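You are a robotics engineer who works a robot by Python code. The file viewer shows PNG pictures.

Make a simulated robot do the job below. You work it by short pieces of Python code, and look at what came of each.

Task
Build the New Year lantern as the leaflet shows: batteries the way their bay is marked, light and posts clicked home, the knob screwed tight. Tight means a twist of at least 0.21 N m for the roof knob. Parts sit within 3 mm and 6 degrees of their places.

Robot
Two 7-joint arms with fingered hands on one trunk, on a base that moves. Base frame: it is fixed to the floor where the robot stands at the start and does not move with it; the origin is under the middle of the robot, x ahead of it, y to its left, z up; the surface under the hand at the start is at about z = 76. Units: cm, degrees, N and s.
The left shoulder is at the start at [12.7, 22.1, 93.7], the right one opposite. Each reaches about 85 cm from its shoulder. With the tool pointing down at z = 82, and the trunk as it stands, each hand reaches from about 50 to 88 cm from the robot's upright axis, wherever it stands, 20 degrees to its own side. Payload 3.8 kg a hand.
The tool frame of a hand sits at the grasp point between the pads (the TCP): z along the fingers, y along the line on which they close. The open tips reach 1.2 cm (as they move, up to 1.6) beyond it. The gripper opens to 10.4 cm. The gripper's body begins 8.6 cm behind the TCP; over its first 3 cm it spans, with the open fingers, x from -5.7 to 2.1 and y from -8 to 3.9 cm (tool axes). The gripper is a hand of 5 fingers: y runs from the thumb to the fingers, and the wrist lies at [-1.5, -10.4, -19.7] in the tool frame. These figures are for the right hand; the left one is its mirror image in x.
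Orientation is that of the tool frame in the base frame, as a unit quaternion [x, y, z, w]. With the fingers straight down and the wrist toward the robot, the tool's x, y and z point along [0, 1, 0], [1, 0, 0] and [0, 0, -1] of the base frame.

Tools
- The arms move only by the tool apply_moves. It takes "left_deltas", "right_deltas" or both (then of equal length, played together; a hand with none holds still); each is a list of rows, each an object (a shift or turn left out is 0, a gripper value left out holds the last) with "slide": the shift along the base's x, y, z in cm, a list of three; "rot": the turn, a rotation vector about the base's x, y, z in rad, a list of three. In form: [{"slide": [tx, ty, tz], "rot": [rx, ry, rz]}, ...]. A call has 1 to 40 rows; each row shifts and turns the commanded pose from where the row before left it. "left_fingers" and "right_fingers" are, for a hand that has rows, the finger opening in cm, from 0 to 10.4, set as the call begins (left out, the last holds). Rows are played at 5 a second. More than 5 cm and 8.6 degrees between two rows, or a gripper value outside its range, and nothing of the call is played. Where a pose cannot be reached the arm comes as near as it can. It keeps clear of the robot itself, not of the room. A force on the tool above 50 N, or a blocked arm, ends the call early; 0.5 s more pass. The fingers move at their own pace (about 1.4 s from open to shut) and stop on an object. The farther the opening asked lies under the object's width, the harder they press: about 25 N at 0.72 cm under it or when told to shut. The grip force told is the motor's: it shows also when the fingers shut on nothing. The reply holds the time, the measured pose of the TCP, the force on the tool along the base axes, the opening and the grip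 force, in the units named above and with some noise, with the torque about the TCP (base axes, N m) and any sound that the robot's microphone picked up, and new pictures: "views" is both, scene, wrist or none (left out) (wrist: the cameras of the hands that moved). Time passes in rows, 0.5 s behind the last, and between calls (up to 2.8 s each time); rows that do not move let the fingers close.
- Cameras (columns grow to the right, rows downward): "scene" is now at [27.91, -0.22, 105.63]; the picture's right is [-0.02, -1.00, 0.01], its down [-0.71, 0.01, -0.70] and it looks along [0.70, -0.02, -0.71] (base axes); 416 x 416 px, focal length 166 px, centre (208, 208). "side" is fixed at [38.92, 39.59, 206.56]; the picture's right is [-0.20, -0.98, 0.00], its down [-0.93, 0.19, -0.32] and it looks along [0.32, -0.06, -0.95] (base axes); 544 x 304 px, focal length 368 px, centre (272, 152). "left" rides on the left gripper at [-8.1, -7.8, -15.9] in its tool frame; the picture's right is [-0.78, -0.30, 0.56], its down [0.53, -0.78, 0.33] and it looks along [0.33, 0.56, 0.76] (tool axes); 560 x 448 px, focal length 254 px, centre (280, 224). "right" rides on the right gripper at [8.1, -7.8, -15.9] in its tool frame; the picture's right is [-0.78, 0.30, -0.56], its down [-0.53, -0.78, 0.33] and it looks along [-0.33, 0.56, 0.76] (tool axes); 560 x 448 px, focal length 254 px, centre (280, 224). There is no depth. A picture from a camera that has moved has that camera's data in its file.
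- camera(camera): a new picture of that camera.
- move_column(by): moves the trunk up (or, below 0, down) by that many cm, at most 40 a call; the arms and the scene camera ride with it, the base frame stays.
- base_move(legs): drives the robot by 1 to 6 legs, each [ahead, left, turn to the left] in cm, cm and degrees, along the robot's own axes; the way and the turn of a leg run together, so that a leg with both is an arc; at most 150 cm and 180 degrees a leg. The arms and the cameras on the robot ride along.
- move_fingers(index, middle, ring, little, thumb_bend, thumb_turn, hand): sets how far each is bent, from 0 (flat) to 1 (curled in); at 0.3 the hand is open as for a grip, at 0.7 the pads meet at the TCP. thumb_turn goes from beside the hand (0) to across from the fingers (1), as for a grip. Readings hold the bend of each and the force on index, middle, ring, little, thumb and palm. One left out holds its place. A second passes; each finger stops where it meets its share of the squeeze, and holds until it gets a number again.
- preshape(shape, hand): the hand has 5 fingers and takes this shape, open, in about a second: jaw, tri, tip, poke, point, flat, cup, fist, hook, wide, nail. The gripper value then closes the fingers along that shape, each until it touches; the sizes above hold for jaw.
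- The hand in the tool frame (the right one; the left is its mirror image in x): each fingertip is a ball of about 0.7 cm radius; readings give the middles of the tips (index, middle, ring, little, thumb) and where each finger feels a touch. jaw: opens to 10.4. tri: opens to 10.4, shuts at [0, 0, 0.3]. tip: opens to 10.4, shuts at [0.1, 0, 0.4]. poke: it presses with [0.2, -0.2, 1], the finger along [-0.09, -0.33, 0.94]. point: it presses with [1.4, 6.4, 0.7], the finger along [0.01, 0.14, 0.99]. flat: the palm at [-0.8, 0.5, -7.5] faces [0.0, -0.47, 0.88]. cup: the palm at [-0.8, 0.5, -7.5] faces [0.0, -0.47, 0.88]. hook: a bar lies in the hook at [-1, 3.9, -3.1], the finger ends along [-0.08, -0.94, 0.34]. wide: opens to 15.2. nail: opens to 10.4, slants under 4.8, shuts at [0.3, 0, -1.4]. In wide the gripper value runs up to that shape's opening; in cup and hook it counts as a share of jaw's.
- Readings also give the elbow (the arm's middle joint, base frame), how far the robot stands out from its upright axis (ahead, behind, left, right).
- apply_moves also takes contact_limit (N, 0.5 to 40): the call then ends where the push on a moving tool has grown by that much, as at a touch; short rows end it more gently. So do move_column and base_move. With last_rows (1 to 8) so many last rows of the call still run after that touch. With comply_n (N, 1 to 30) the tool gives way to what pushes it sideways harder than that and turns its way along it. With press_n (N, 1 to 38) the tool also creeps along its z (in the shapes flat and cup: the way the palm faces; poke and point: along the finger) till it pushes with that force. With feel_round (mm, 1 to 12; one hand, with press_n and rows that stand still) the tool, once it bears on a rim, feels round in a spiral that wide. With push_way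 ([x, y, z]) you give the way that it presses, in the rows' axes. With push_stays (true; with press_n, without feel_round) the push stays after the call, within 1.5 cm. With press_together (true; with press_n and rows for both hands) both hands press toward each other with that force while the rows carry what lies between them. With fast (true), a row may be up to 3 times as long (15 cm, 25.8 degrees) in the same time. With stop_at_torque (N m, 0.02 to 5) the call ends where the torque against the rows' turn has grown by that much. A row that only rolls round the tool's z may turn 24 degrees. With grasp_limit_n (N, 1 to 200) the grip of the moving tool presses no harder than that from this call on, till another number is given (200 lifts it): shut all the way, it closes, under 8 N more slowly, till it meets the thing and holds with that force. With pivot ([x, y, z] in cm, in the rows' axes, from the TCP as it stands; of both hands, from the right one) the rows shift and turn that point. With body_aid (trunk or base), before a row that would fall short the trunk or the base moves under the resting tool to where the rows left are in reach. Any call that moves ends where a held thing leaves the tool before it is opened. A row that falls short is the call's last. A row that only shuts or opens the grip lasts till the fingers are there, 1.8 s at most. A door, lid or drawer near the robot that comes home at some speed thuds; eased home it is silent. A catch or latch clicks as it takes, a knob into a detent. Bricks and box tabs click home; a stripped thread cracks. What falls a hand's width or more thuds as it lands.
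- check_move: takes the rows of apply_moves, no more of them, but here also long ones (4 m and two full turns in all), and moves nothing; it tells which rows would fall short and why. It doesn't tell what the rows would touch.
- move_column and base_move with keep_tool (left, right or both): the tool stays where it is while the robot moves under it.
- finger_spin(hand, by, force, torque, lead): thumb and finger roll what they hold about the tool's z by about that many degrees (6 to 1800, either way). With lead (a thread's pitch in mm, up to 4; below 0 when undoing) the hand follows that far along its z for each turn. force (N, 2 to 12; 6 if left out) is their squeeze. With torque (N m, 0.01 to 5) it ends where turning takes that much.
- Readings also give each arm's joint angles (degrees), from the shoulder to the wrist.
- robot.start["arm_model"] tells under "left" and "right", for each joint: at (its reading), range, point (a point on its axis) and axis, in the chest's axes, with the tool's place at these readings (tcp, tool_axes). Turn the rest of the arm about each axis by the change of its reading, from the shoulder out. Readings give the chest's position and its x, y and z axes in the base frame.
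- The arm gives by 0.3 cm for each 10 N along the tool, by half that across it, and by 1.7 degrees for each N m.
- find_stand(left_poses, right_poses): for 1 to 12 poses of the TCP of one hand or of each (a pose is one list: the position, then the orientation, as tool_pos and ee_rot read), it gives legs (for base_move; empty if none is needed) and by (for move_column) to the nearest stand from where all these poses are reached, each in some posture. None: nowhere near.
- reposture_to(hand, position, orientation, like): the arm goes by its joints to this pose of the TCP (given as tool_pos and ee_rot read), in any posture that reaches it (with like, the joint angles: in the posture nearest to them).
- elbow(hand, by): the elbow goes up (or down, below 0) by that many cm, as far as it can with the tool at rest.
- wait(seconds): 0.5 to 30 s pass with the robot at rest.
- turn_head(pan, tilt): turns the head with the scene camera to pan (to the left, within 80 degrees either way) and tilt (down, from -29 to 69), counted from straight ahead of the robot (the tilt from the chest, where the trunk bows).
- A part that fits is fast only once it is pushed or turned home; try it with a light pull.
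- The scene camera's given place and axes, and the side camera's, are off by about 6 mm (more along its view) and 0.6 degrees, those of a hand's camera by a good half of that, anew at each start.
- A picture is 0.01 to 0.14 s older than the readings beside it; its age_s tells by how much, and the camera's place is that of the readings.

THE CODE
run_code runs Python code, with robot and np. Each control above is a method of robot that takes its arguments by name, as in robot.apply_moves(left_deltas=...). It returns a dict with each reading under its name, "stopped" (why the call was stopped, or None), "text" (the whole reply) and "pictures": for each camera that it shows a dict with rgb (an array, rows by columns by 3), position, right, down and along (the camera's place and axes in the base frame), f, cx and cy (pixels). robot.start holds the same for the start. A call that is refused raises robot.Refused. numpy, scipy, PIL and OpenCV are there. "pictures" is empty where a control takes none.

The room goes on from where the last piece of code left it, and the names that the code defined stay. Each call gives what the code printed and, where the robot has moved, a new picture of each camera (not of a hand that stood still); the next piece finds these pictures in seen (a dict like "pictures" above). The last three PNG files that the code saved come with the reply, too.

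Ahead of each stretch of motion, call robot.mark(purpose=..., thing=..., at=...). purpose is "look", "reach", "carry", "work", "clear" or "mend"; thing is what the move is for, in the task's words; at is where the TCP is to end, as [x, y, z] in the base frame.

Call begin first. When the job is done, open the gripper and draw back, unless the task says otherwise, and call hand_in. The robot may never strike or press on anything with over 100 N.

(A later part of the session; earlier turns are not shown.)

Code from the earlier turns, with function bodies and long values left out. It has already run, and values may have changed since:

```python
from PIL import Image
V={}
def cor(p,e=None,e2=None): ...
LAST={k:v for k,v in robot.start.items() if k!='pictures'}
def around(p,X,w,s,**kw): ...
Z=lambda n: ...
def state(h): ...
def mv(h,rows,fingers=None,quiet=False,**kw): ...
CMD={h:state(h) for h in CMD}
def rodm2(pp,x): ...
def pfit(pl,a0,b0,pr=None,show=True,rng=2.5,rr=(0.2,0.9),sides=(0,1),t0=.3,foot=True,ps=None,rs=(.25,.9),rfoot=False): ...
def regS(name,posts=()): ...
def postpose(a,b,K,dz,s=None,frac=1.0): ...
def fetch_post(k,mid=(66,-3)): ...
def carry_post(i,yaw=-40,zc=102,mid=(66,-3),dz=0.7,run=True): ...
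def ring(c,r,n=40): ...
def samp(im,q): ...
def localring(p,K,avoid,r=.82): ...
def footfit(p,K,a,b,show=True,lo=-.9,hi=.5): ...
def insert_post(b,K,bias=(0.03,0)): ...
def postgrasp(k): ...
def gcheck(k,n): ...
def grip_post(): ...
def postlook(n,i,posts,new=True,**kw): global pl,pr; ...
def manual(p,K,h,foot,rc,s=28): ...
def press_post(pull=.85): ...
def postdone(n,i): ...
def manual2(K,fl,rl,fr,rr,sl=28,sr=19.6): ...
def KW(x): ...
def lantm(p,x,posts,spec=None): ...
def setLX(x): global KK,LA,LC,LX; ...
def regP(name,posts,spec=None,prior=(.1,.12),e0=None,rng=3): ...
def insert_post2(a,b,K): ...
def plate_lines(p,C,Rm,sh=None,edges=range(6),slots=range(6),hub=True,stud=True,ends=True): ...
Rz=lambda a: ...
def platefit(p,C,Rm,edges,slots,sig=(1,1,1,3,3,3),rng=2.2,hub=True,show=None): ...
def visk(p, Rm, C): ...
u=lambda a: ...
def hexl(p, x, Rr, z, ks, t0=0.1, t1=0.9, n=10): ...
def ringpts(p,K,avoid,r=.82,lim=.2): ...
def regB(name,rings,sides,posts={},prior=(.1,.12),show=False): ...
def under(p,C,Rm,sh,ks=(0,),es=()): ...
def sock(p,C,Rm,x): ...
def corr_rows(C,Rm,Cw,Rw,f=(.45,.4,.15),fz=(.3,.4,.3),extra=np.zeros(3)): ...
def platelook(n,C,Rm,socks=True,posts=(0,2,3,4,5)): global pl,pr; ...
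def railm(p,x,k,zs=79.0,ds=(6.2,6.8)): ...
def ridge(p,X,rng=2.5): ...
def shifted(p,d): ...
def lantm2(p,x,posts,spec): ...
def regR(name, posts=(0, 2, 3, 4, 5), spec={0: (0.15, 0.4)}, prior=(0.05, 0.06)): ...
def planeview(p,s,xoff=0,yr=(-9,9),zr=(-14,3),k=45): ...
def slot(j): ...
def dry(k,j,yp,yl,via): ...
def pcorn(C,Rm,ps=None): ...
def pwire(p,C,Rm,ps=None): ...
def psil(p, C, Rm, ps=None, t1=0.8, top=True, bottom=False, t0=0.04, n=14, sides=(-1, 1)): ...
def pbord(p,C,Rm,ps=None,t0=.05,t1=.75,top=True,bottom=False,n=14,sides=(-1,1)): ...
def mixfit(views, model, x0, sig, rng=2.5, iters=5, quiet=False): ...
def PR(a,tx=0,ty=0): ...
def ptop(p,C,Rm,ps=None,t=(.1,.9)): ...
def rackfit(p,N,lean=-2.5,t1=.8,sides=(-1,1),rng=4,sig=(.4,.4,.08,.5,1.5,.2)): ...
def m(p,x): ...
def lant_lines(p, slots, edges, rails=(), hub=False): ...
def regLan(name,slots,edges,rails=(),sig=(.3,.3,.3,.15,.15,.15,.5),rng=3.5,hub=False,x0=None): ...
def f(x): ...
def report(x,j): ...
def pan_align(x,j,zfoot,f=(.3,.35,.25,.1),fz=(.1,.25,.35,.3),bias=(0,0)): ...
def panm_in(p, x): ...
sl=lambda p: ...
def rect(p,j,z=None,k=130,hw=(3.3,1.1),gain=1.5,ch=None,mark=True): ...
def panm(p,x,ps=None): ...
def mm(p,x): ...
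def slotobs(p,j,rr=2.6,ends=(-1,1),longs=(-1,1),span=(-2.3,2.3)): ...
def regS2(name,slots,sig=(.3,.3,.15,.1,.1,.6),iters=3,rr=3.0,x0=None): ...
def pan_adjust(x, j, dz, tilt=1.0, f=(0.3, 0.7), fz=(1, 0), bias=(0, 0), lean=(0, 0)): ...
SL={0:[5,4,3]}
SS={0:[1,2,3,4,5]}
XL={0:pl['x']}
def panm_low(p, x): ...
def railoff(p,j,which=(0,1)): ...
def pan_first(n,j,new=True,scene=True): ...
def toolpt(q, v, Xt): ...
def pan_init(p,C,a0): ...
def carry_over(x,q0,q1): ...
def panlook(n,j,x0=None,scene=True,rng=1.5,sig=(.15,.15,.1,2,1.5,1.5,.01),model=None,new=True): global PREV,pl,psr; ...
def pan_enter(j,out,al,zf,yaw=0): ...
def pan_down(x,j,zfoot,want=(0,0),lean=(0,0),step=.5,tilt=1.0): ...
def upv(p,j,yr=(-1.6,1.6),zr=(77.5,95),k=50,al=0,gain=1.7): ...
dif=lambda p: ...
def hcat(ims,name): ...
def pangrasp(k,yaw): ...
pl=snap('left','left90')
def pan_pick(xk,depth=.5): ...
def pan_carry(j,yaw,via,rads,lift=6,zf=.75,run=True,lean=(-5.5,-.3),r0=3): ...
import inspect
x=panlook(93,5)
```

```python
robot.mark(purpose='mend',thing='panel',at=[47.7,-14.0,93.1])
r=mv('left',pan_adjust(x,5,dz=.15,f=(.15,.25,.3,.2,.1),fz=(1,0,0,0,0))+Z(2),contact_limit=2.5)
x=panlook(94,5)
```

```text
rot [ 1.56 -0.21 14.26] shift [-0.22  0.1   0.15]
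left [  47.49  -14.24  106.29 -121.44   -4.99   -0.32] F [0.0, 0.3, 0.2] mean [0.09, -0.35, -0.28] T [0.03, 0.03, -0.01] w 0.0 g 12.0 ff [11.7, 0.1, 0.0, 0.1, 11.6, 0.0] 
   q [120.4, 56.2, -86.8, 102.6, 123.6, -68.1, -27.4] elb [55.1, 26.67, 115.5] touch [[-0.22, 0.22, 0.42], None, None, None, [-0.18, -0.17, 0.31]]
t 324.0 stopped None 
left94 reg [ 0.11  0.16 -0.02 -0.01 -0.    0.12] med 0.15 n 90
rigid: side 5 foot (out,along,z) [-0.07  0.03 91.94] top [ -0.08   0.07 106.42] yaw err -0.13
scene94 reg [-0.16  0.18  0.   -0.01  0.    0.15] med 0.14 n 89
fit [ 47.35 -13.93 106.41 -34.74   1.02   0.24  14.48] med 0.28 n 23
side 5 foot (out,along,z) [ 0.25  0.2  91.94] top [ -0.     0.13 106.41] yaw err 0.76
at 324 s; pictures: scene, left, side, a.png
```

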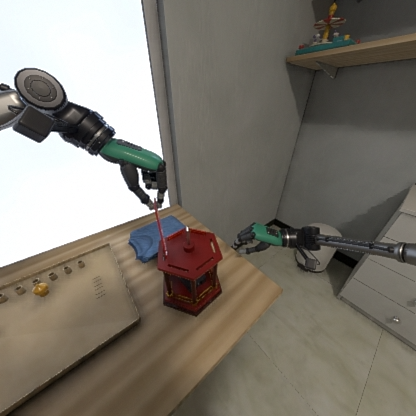

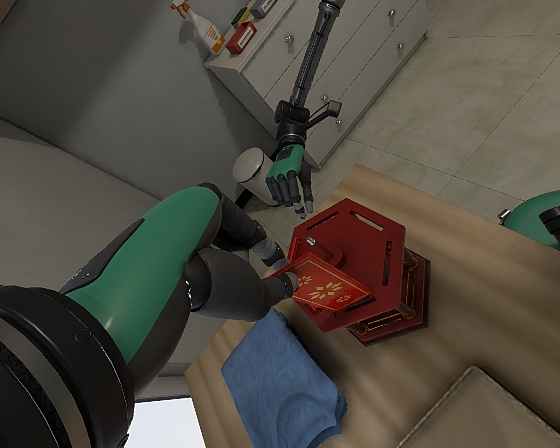

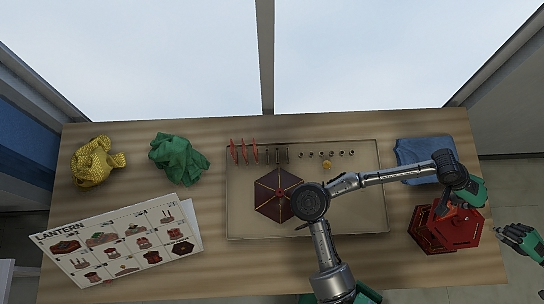

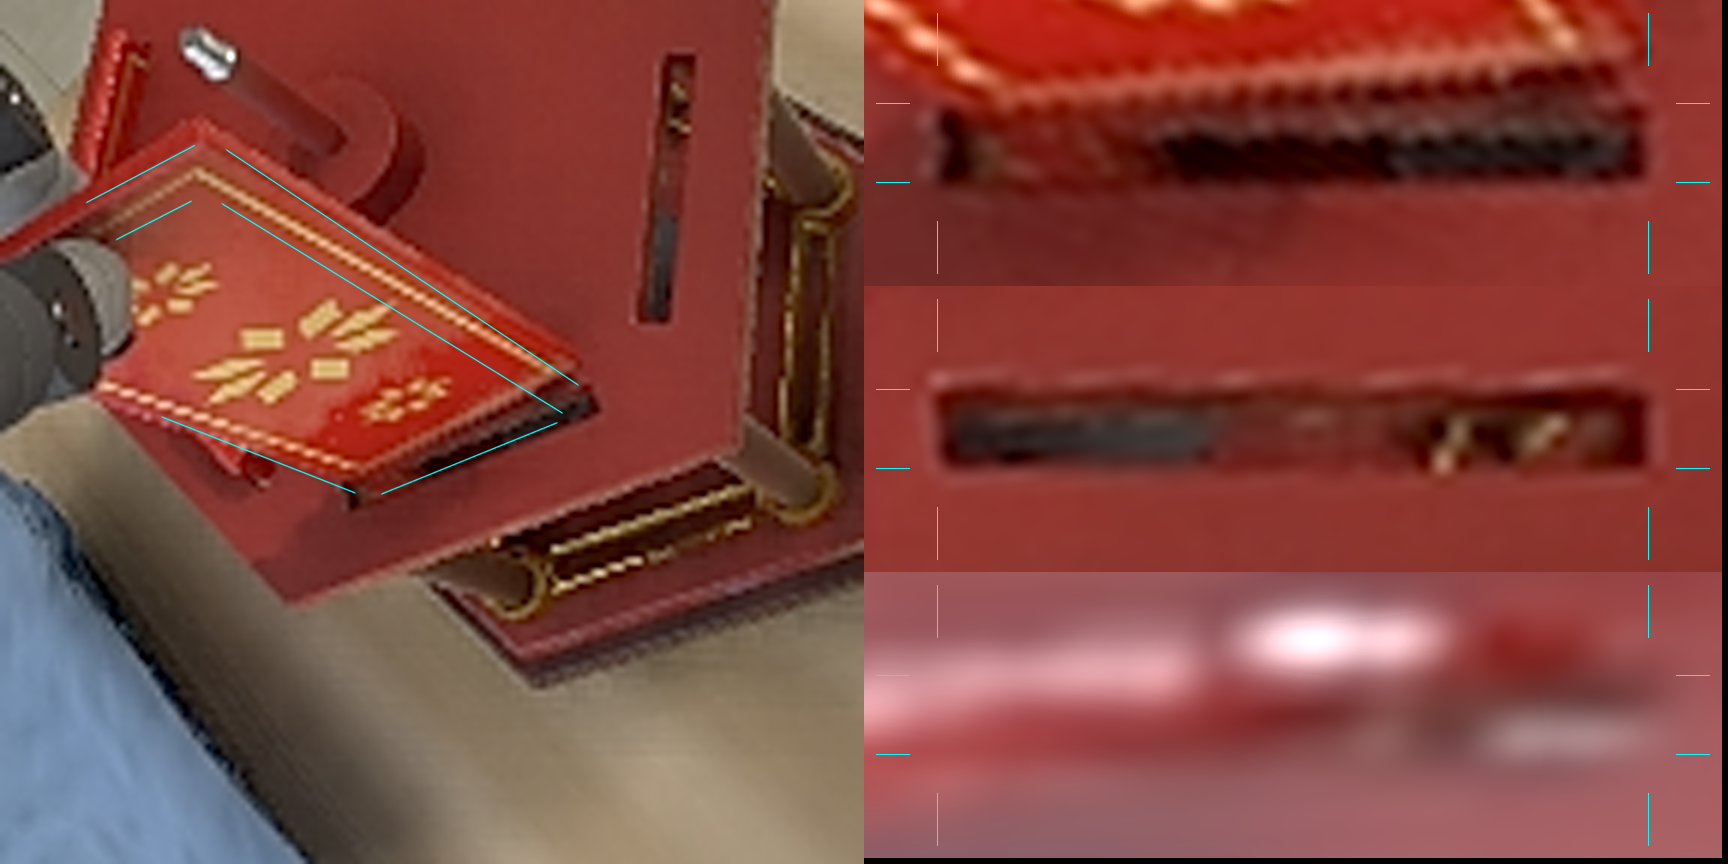

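```python
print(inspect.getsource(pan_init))
x=pan_first(94,5,new=False)
print(LAST['left_fingertips'])
```

```text
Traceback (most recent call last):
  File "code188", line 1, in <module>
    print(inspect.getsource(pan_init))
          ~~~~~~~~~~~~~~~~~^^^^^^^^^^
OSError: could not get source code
at 324 s; pictures: none, as the robot has not moved
```

```python
x=pan_first(94,5,new=False)
print(LAST['left_fingertips'])
```

```text
left94 reg [ 0.11  0.16 -0.02 -0.01 -0.    0.12] med 0.15 n 90
init 0.1 [ 47.31 -14.05 106.46 -30.36  -1.27   0.75  14.48]
left94 reg [ 0.11  0.17 -0.02 -0.01 -0.    0.12] med 0.15 n 90
scene94 reg [-0.16  0.18  0.   -0.01  0.    0.15] med 0.14 n 89
fit [ 47.29 -14.02 106.49 -30.46  -1.33   0.6   14.48] med 0.09 n 95
side 5 foot (out,along,z) [-0.46  0.25 92.02] top [ -0.11   0.13 106.49] yaw err 5.04
[[-0.19, 0.62, 0.32], [0.87, -0.19, -5.79], [2.52, -0.52, -6.53], [3.7, -0.66, -7.1], [-0.17, -0.82, 0.37]]
at 324 s; pictures: a.png
```

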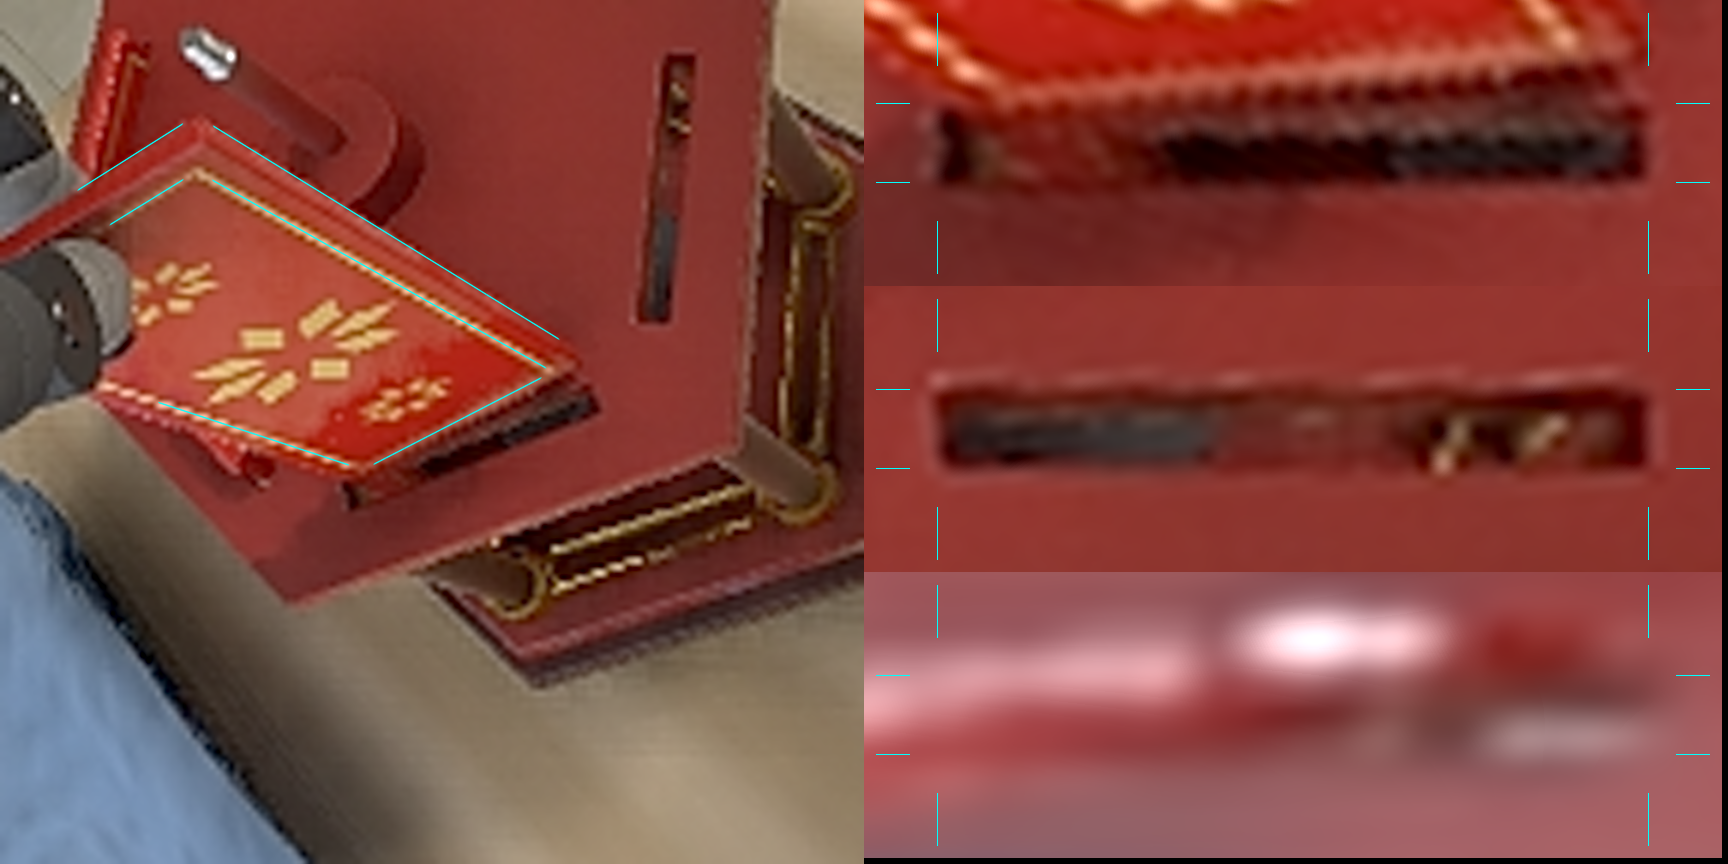

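```python
r=mv('left',pan_adjust(x,5,dz=-.1,f=(.3,.45,.25),fz=(0,.5,.5))+Z(2),contact_limit=2.5)
x=panlook(95,5)
print(LAST['left_fingertips'])
```

```text
rot [ 0.79 -1.23 -5.04] shift [ 0.17 -0.01 -0.09]
left [  47.66  -14.24  106.22 -126.76   -3.44    0.07] F [-0.8, 1.3, -0.3] mean [-0.33, -0.03, -0.11] T [0.02, 0.01, 0.02] w 0.0 g 12.6 ff [11.2, 0.0, 0.0, 0.0, 11.2, 0.0] 
   q [119.5, 54.0, -85.9, 99.3, 125.3, -71.9, -33.0] elb [55.22, 25.53, 115.69] touch [[-0.07, 0.22, 0.37], None, None, None, [-0.14, -0.17, 0.26]]
t 325.2 stopped None 
left95 reg [ 0.19  0.22 -0.01 -0.01  0.    0.15] med 0.15 n 89
rigid: side 5 foot (out,along,z) [ 0.11  0.   91.97] top [  0.07  -0.03 106.45] yaw err -0.26
scene95 reg [-0.16  0.19  0.01 -0.01  0.    0.05] med 0.15 n 89
fit [ 47.54 -14.   106.44 -36.48  -0.01  -0.24  14.48] med 0.08 n 109
side 5 foot (out,along,z) [ 0.05 -0.12 91.96] top [  0.05  -0.06 106.44] yaw err -0.98
[[-0.19, 0.62, 0.32], [0.87, -0.19, -5.79], [2.52, -0.52, -6.53], [3.7, -0.66, -7.1], [-0.11, -0.7, 0.31]]
at 325 s; pictures: scene, left, side, a.png
```

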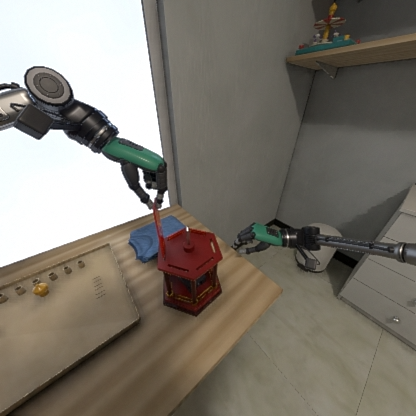

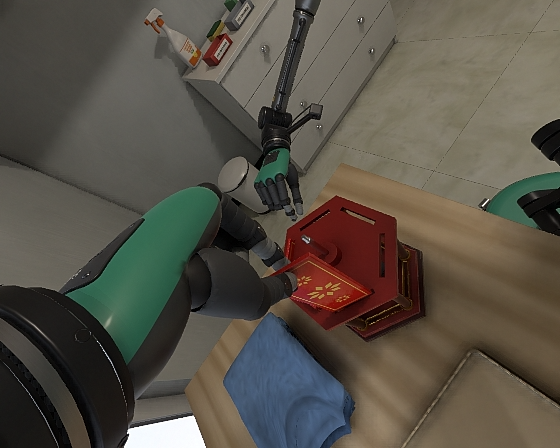

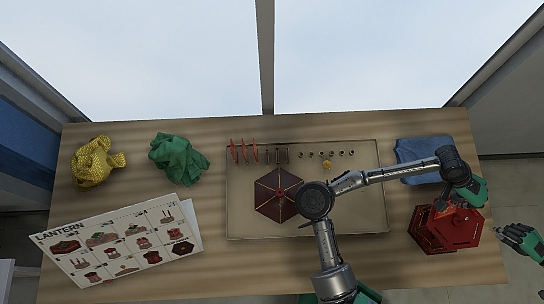

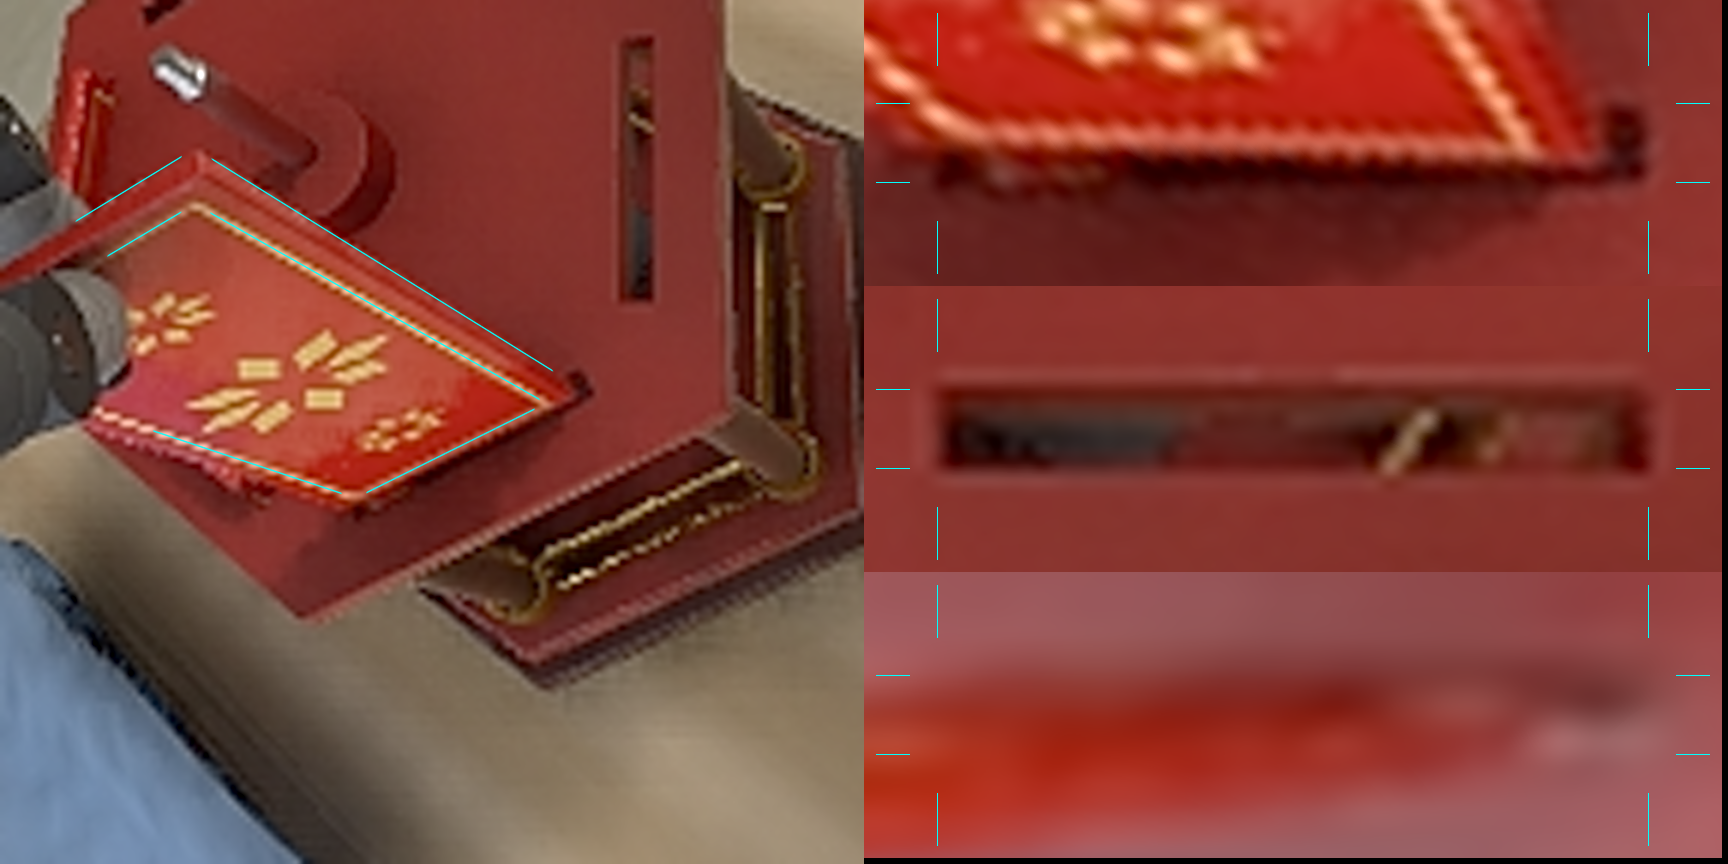

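```python
robot.mark(purpose='carry',thing='panel',at=[47.7,-14.1,93.1])
r=pan_enter(5,0.04,-0.09,91.96,yaw=-0.9)
x=panlook(96,5,model=panm_in)
```

```text
left [  47.49  -14.15  104.49 -125.65   -3.56    0.  ] F [0.5, -0.5, 0.1] mean None T [0.01, -0.03, 0.03] w 0.0 g 12.0 ff [11.5, 0.0, 0.0, 0.1, 11.5, 0.1] 
   q [117.9, 55.3, -86.5, 101.8, 123.6, -69.5, -32.1] elb [55.28, 26.31, 114.95] touch [[-0.41, 0.16, 0.33], None, None, None, [-0.18, -0.23, 0.25]]
t 327.1 stopped None 
left96 reg [ 0.19  0.2  -0.09 -0.   -0.01  0.12] med 0.15 n 89
rigid: side 5 foot (out,along,z) [-0.01  0.07 90.15] top [ -0.     0.09 104.63] yaw err 0.16
scene96 reg [-0.16  0.19  0.01 -0.02  0.    0.2 ] med 0.14 n 89
fit [ 47.31 -13.88 104.61 -36.95  -0.04  -0.37  14.48] med 0.09 n 84
side 5 foot (out,along,z) [-0.01  0.1  90.13] top [  0.01   0.2  104.61] yaw err -1.45
at 327 s; pictures: scene, left, side, a.png
```

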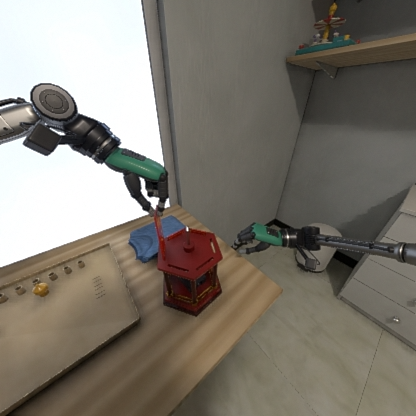

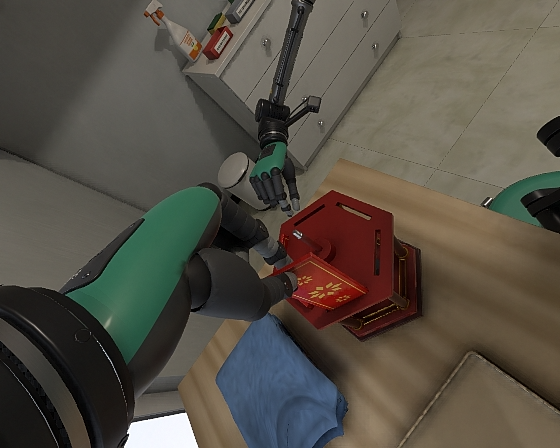

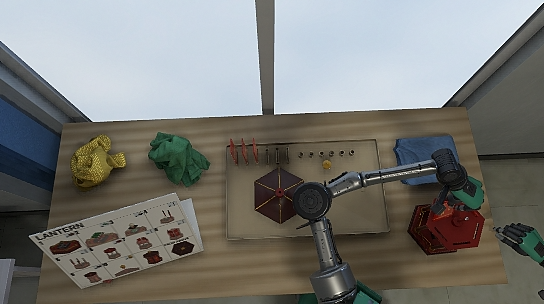

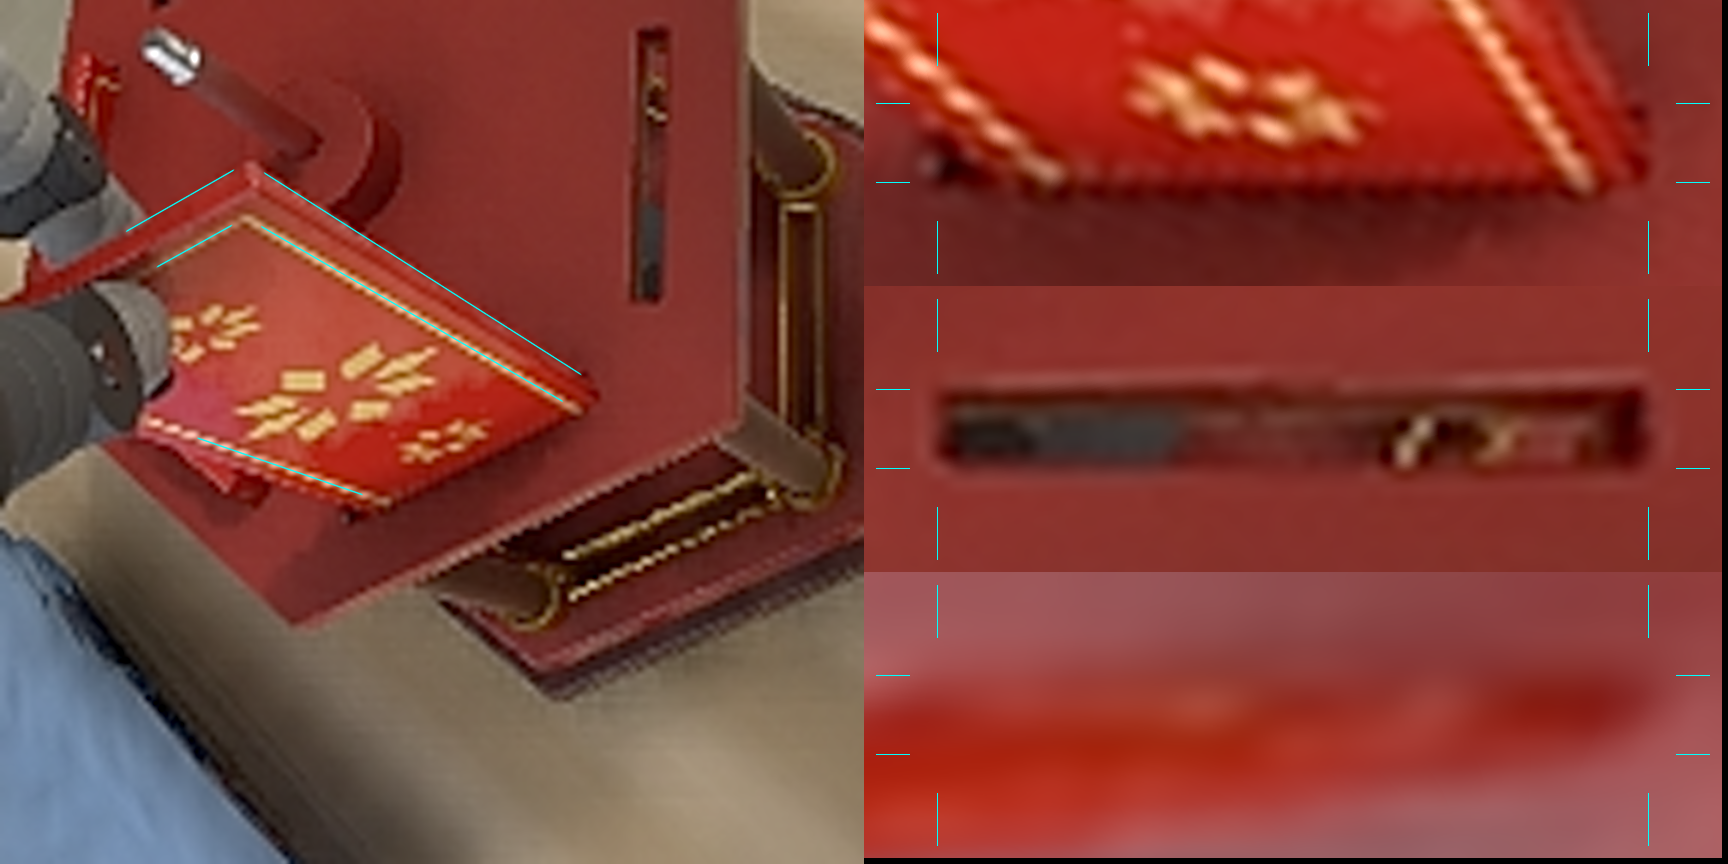

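```python
rows=pan_down(x,5,80.2)
for k in range(4): rows[k]['rot'][2]+=float(np.radians(.3))
r=mv('left',rows+Z(1),contact_limit=2.5)
x=panlook(97,5,model=panm_low,scene=False)
print(railoff(pl,5))
hcat([around(pl,np.r_[slot(5)[0][:2],80],45,10,gain=1.8,lines=sum(panm_low(pl,x),[])),around(cor(V['scene97']),np.r_[slot(5)[0][:2],85],40,10,gain=1.8)],'b.png')
```

```text
down -9.928531161098974 shift [ 0.16 -0.12  0.  ] rot [0.26 0.28 0.  ]
left [  47.58  -14.2    94.36 -124.45   -3.57   -0.  ] F [-0.3, 0.7, -0.3] mean None T [0.01, -0.01, -0.02] w 0.0 g 12.2 ff [11.7, 0.0, 0.0, 0.0, 11.8, 0.1] 
   q [110.8, 58.7, -93.7, 107.7, 117.6, -57.7, -35.2] elb [55.75, 27.4, 111.74] touch [[-0.03, 0.04, 0.34], None, None, None, [-0.16, -0.28, 0.35]]
t 331.8 stopped None 
left97 reg [ 0.19  0.03 -0.01 -0.02 -0.01  0.31] med 0.15 n 89
rigid: side 5 foot (out,along,z) [-0.08 -0.05 80.02] top [-0.07  0.06 94.5 ] yaw err -0.09
fit [ 47.44 -14.02  94.51 -33.27   0.03   0.05  14.48] med 0.07 n 66
side 5 foot (out,along,z) [-0.02  0.02 80.03] top [-0.03  0.01 94.51] yaw err 2.23
[0.11 0.04]
at 332 s; pictures: scene, left, side, a.png, b.png
```

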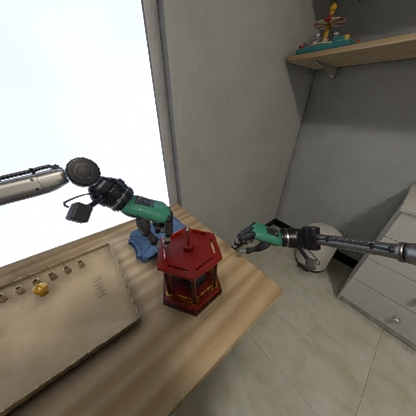

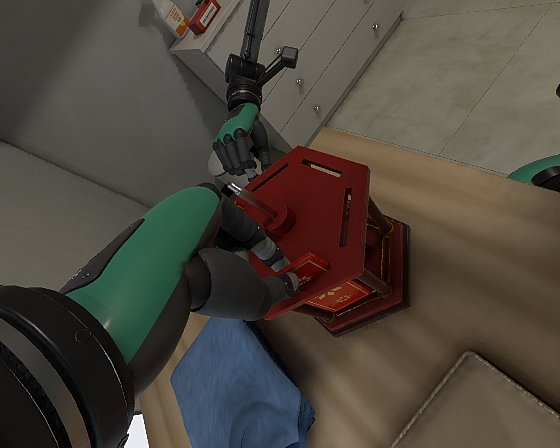

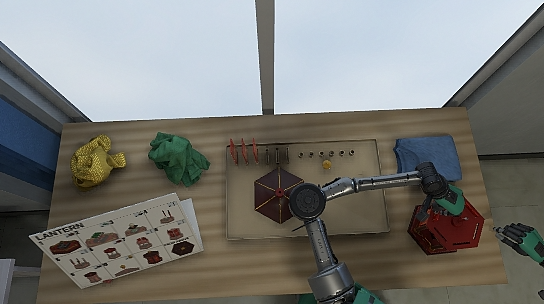

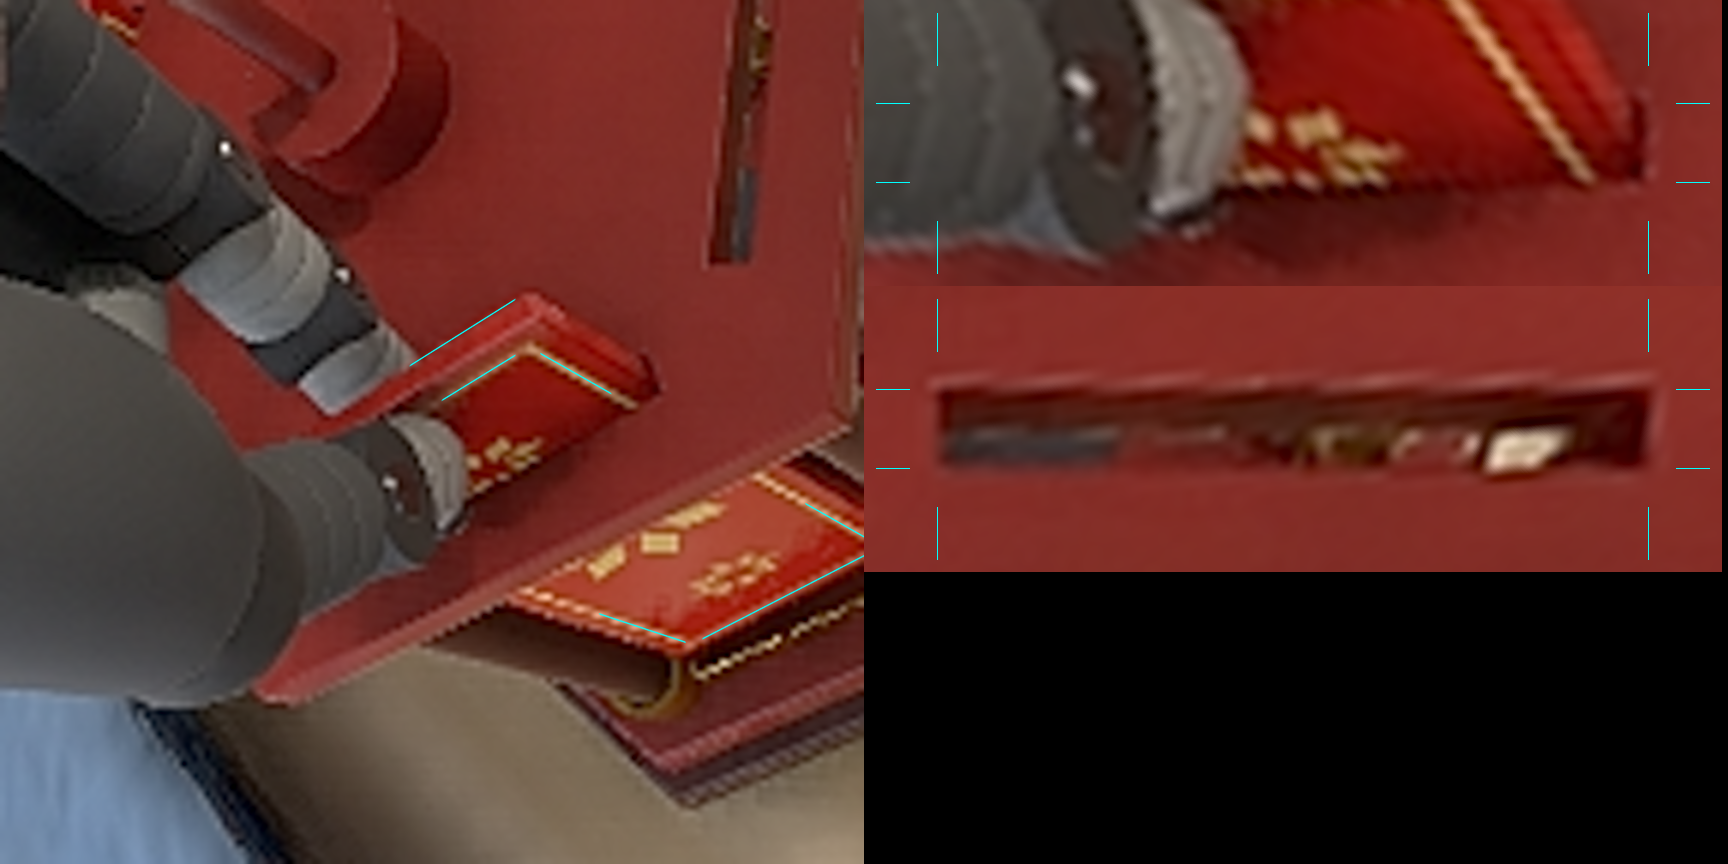

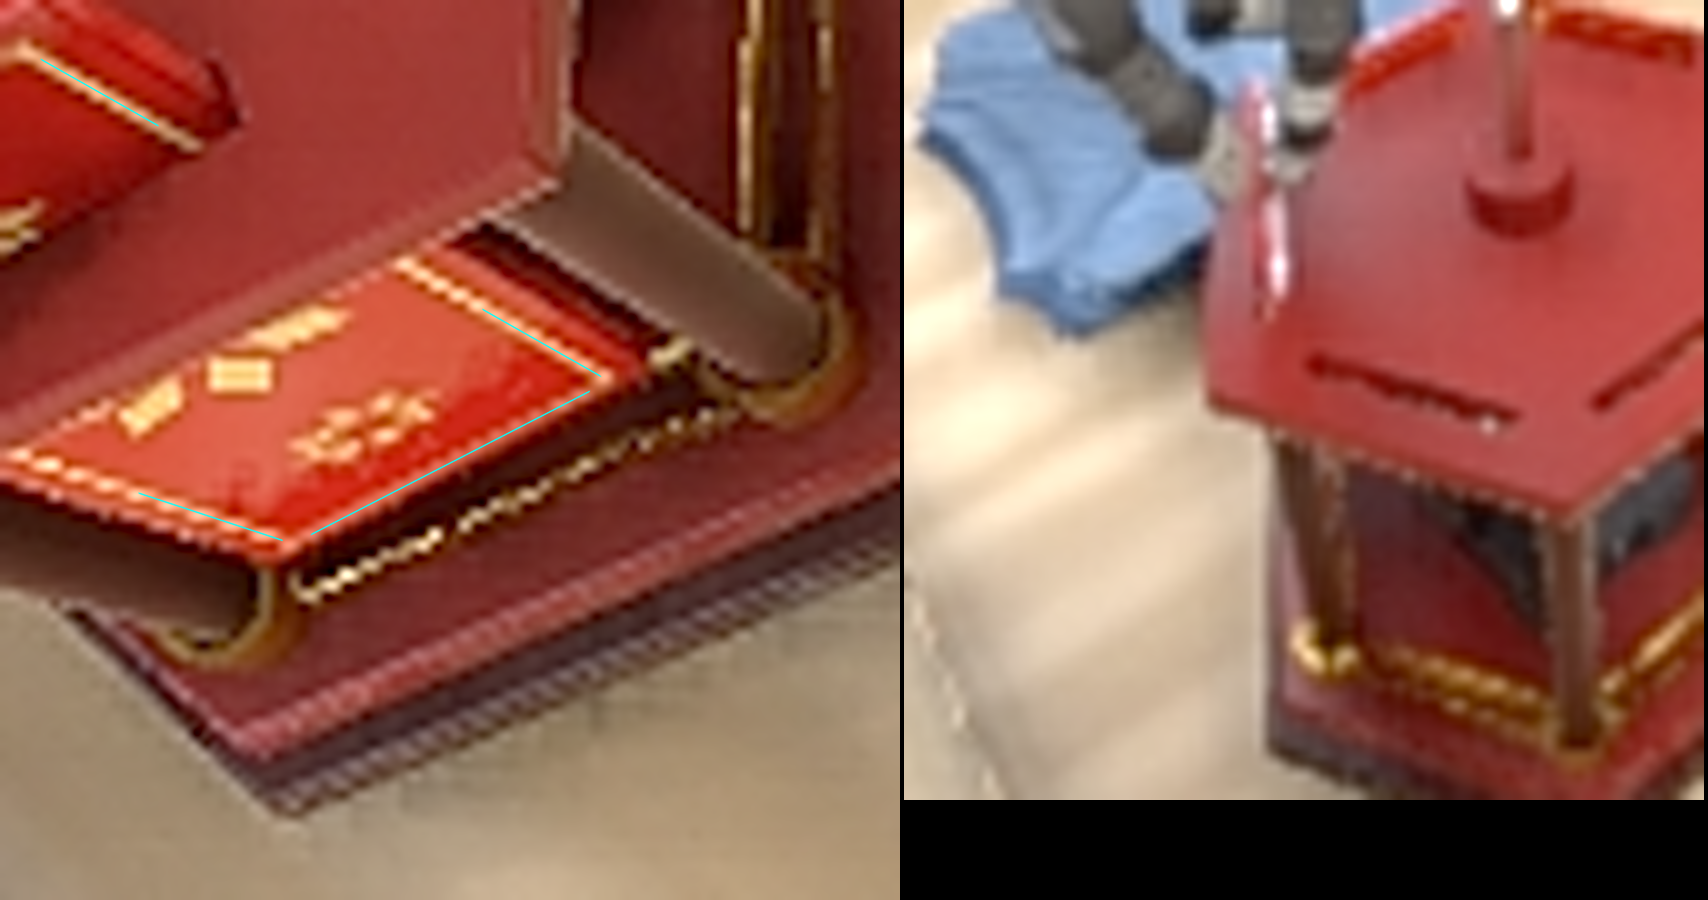

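```python
d=0.03*u(slot(5)[1])
rows=[{'slide':[d[0],d[1],-.3],'rot':[0,0,float(np.radians(-1.5))]},{'slide':[0,0,-.3],'rot':[0,0,float(np.radians(-1.0))]},[0,0,-.25],[0,0,-.2],[0,0,-.15]]
r=mv('left',rows+Z(2),contact_limit=2.0)
x=panlook(98,5,model=panm_low,scene=False)
hcat([around(pl,np.r_[slot(5)[0][:2],80],45,10,gain=1.8,lines=sum(panm_low(pl,x),[])),around(pl,np.r_[slot(5)[0][:2],80],45,10,gain=1.8)],'b.png')
```

```text
left [  47.8   -14.17   93.28 -126.63   -3.52   -0.02] F [0.8, -0.9, -0.9] mean [-0.03, 0.05, -0.01] T [0.01, 0.0, 0.04] w 0.0 g 12.1 ff [11.2, 0.1, 0.0, 0.0, 11.2, 0.1] 
   q [108.9, 58.3, -93.5, 106.5, 118.3, -57.9, -38.7] elb [55.46, 27.2, 111.19] touch [[-0.19, 0.25, 0.47], None, None, None, [-0.21, -0.14, 0.25]]
t 333.4 stopped None 
left98 reg [ 0.07 -0.02 -0.08  0.   -0.    0.54] med 0.16 n 87
rigid: side 5 foot (out,along,z) [ 0.09 -0.1  78.91] top [ 0.08 -0.1  93.39] yaw err 0.28
fit [ 47.57 -14.04  93.41 -34.45   0.4   -0.05  14.48] med 0.1 n 66
side 5 foot (out,along,z) [ 0.14 -0.12 78.93] top [ 0.03 -0.11 93.41] yaw err 1.05
at 333 s; pictures: scene, left, side, a.png, b.png
```

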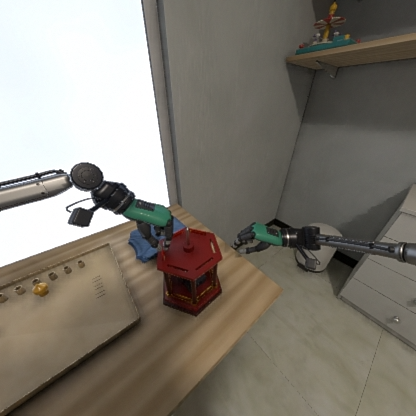

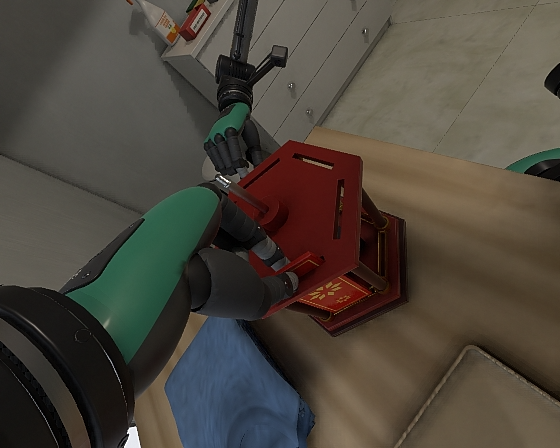

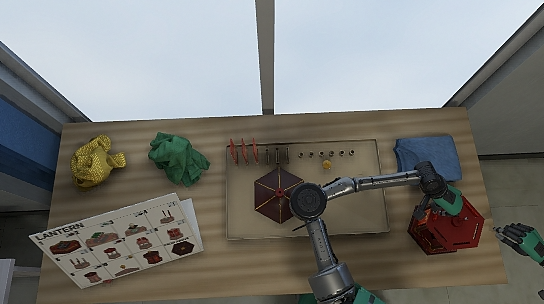

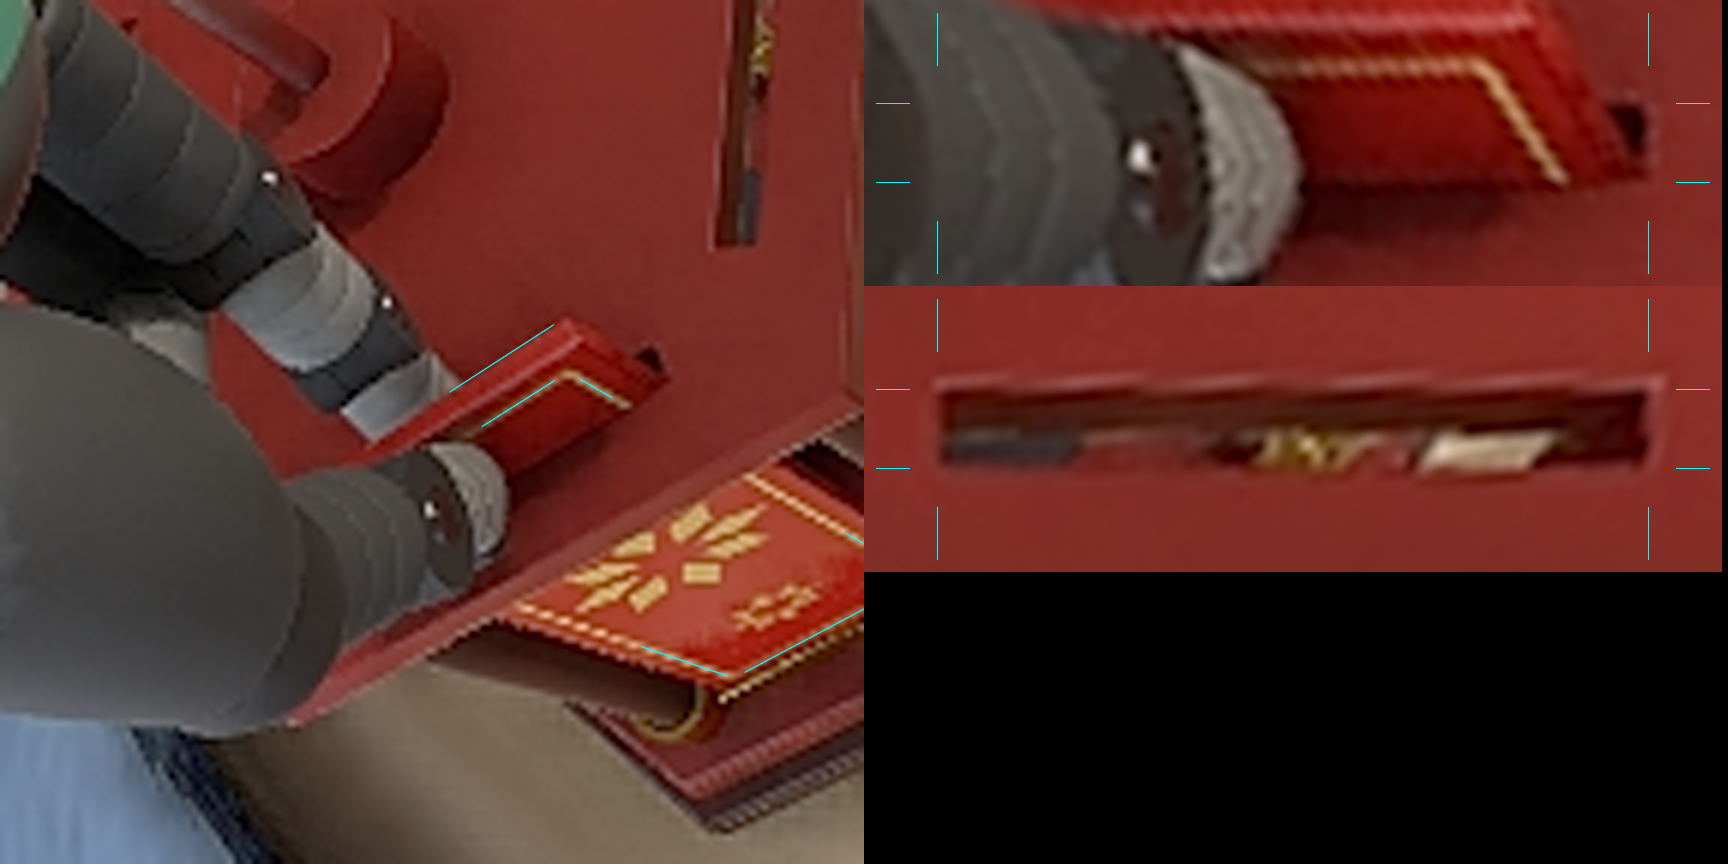

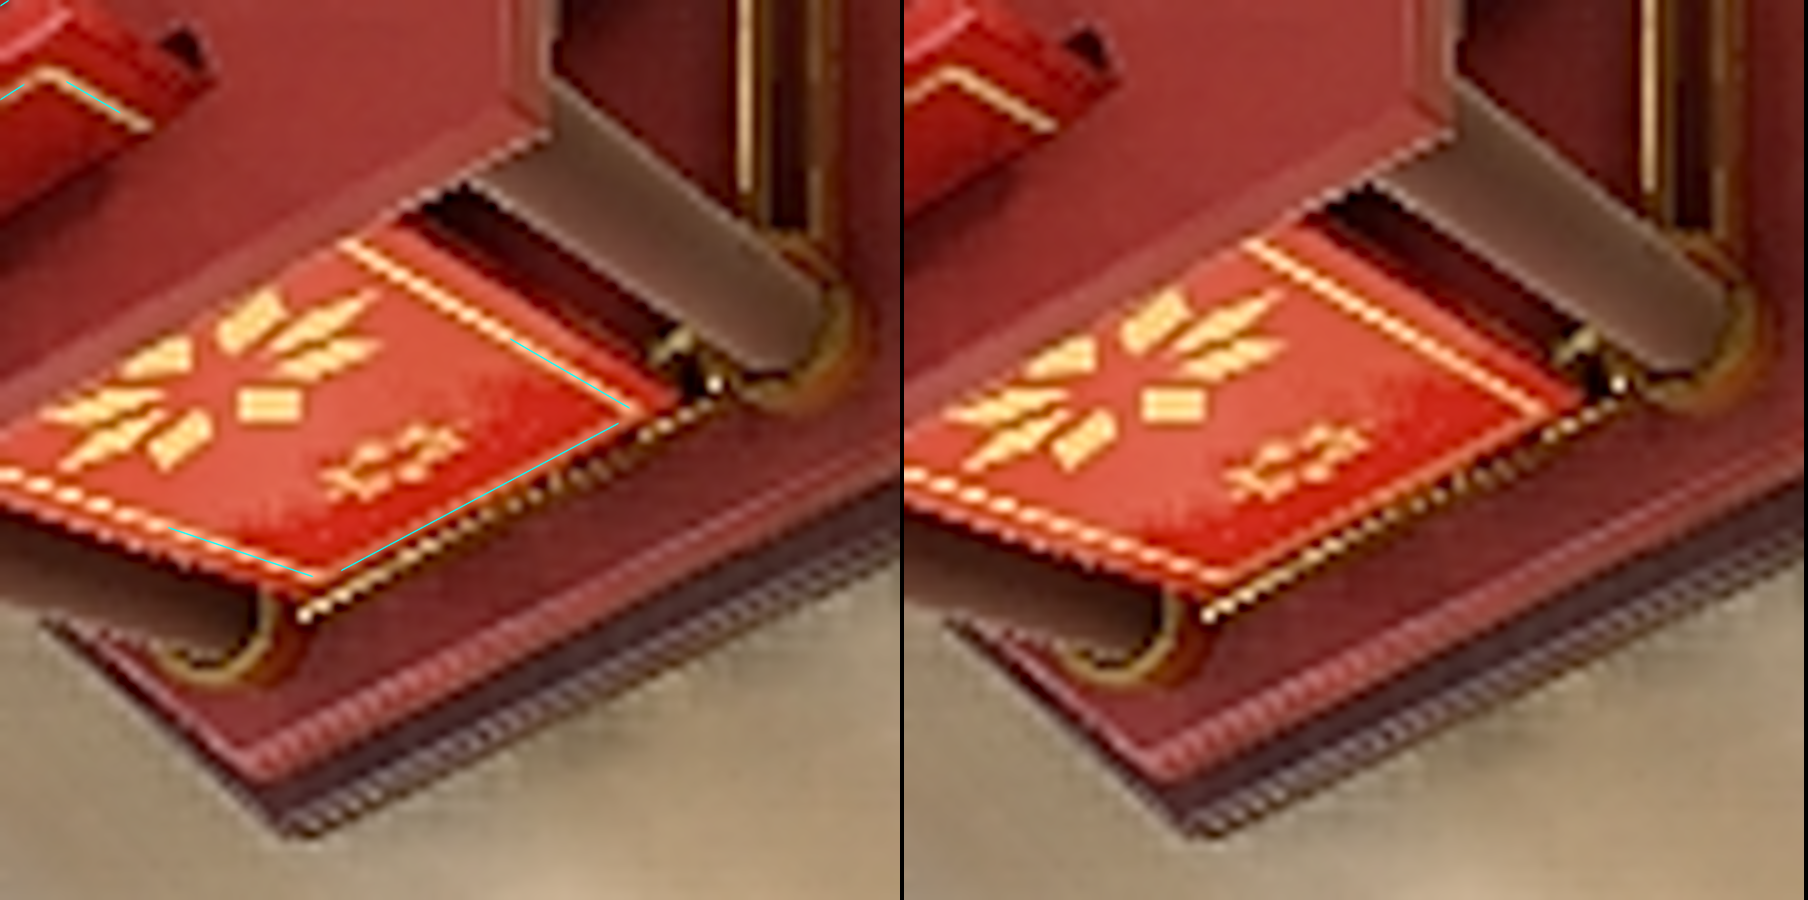

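```python
d=-0.05*u(slot(5)[1])+0.06*u(slot(5)[1]+90)
r=mv('left',[[d[0],d[1],-.08],[0,0,-.12],[0,0,-.1]]+Z(3),contact_limit=2.0)
x=panlook(99,5,model=panm_low,scene=False)
hcat([around(pl,np.r_[slot(5)[0][:2],80],45,10,gain=1.8,lines=sum(panm_low(pl,x),[])),around(pl,np.r_[slot(5)[0][:2],80],45,10,gain=1.8)],'b.png')
```

```text
left [  47.69  -14.19   93.05 -126.6    -3.49   -0.03] F [0.1, 0.3, 0.0] mean [-0.02, -0.06, -0.53] T [0.0, 0.0, 0.01] w 0.0 g 12.6 ff [11.0, 0.0, 0.0, 0.1, 10.9, 0.0] 
   q [108.7, 58.2, -93.5, 106.7, 118.1, -57.6, -38.7] elb [55.78, 27.2, 111.01] touch [[-0.16, 0.15, 0.31], None, None, None, [-0.15, -0.13, 0.35]]
t 334.8 stopped None 
left99 reg [ 0.12  0.02 -0.04 -0.01 -0.01  0.4 ] med 0.15 n 89
rigid: side 5 foot (out,along,z) [ 0.08 -0.08 78.71] top [-0.04 -0.08 93.19] yaw err 0.96
fit [ 47.55 -14.1   93.2  -35.56   0.41   0.03  14.48] med 0.1 n 65
side 5 foot (out,along,z) [ 0.08 -0.12 78.72] top [-0.03 -0.12 93.2 ] yaw err -0.06
at 335 s; pictures: scene, side, a.png, b.png
```

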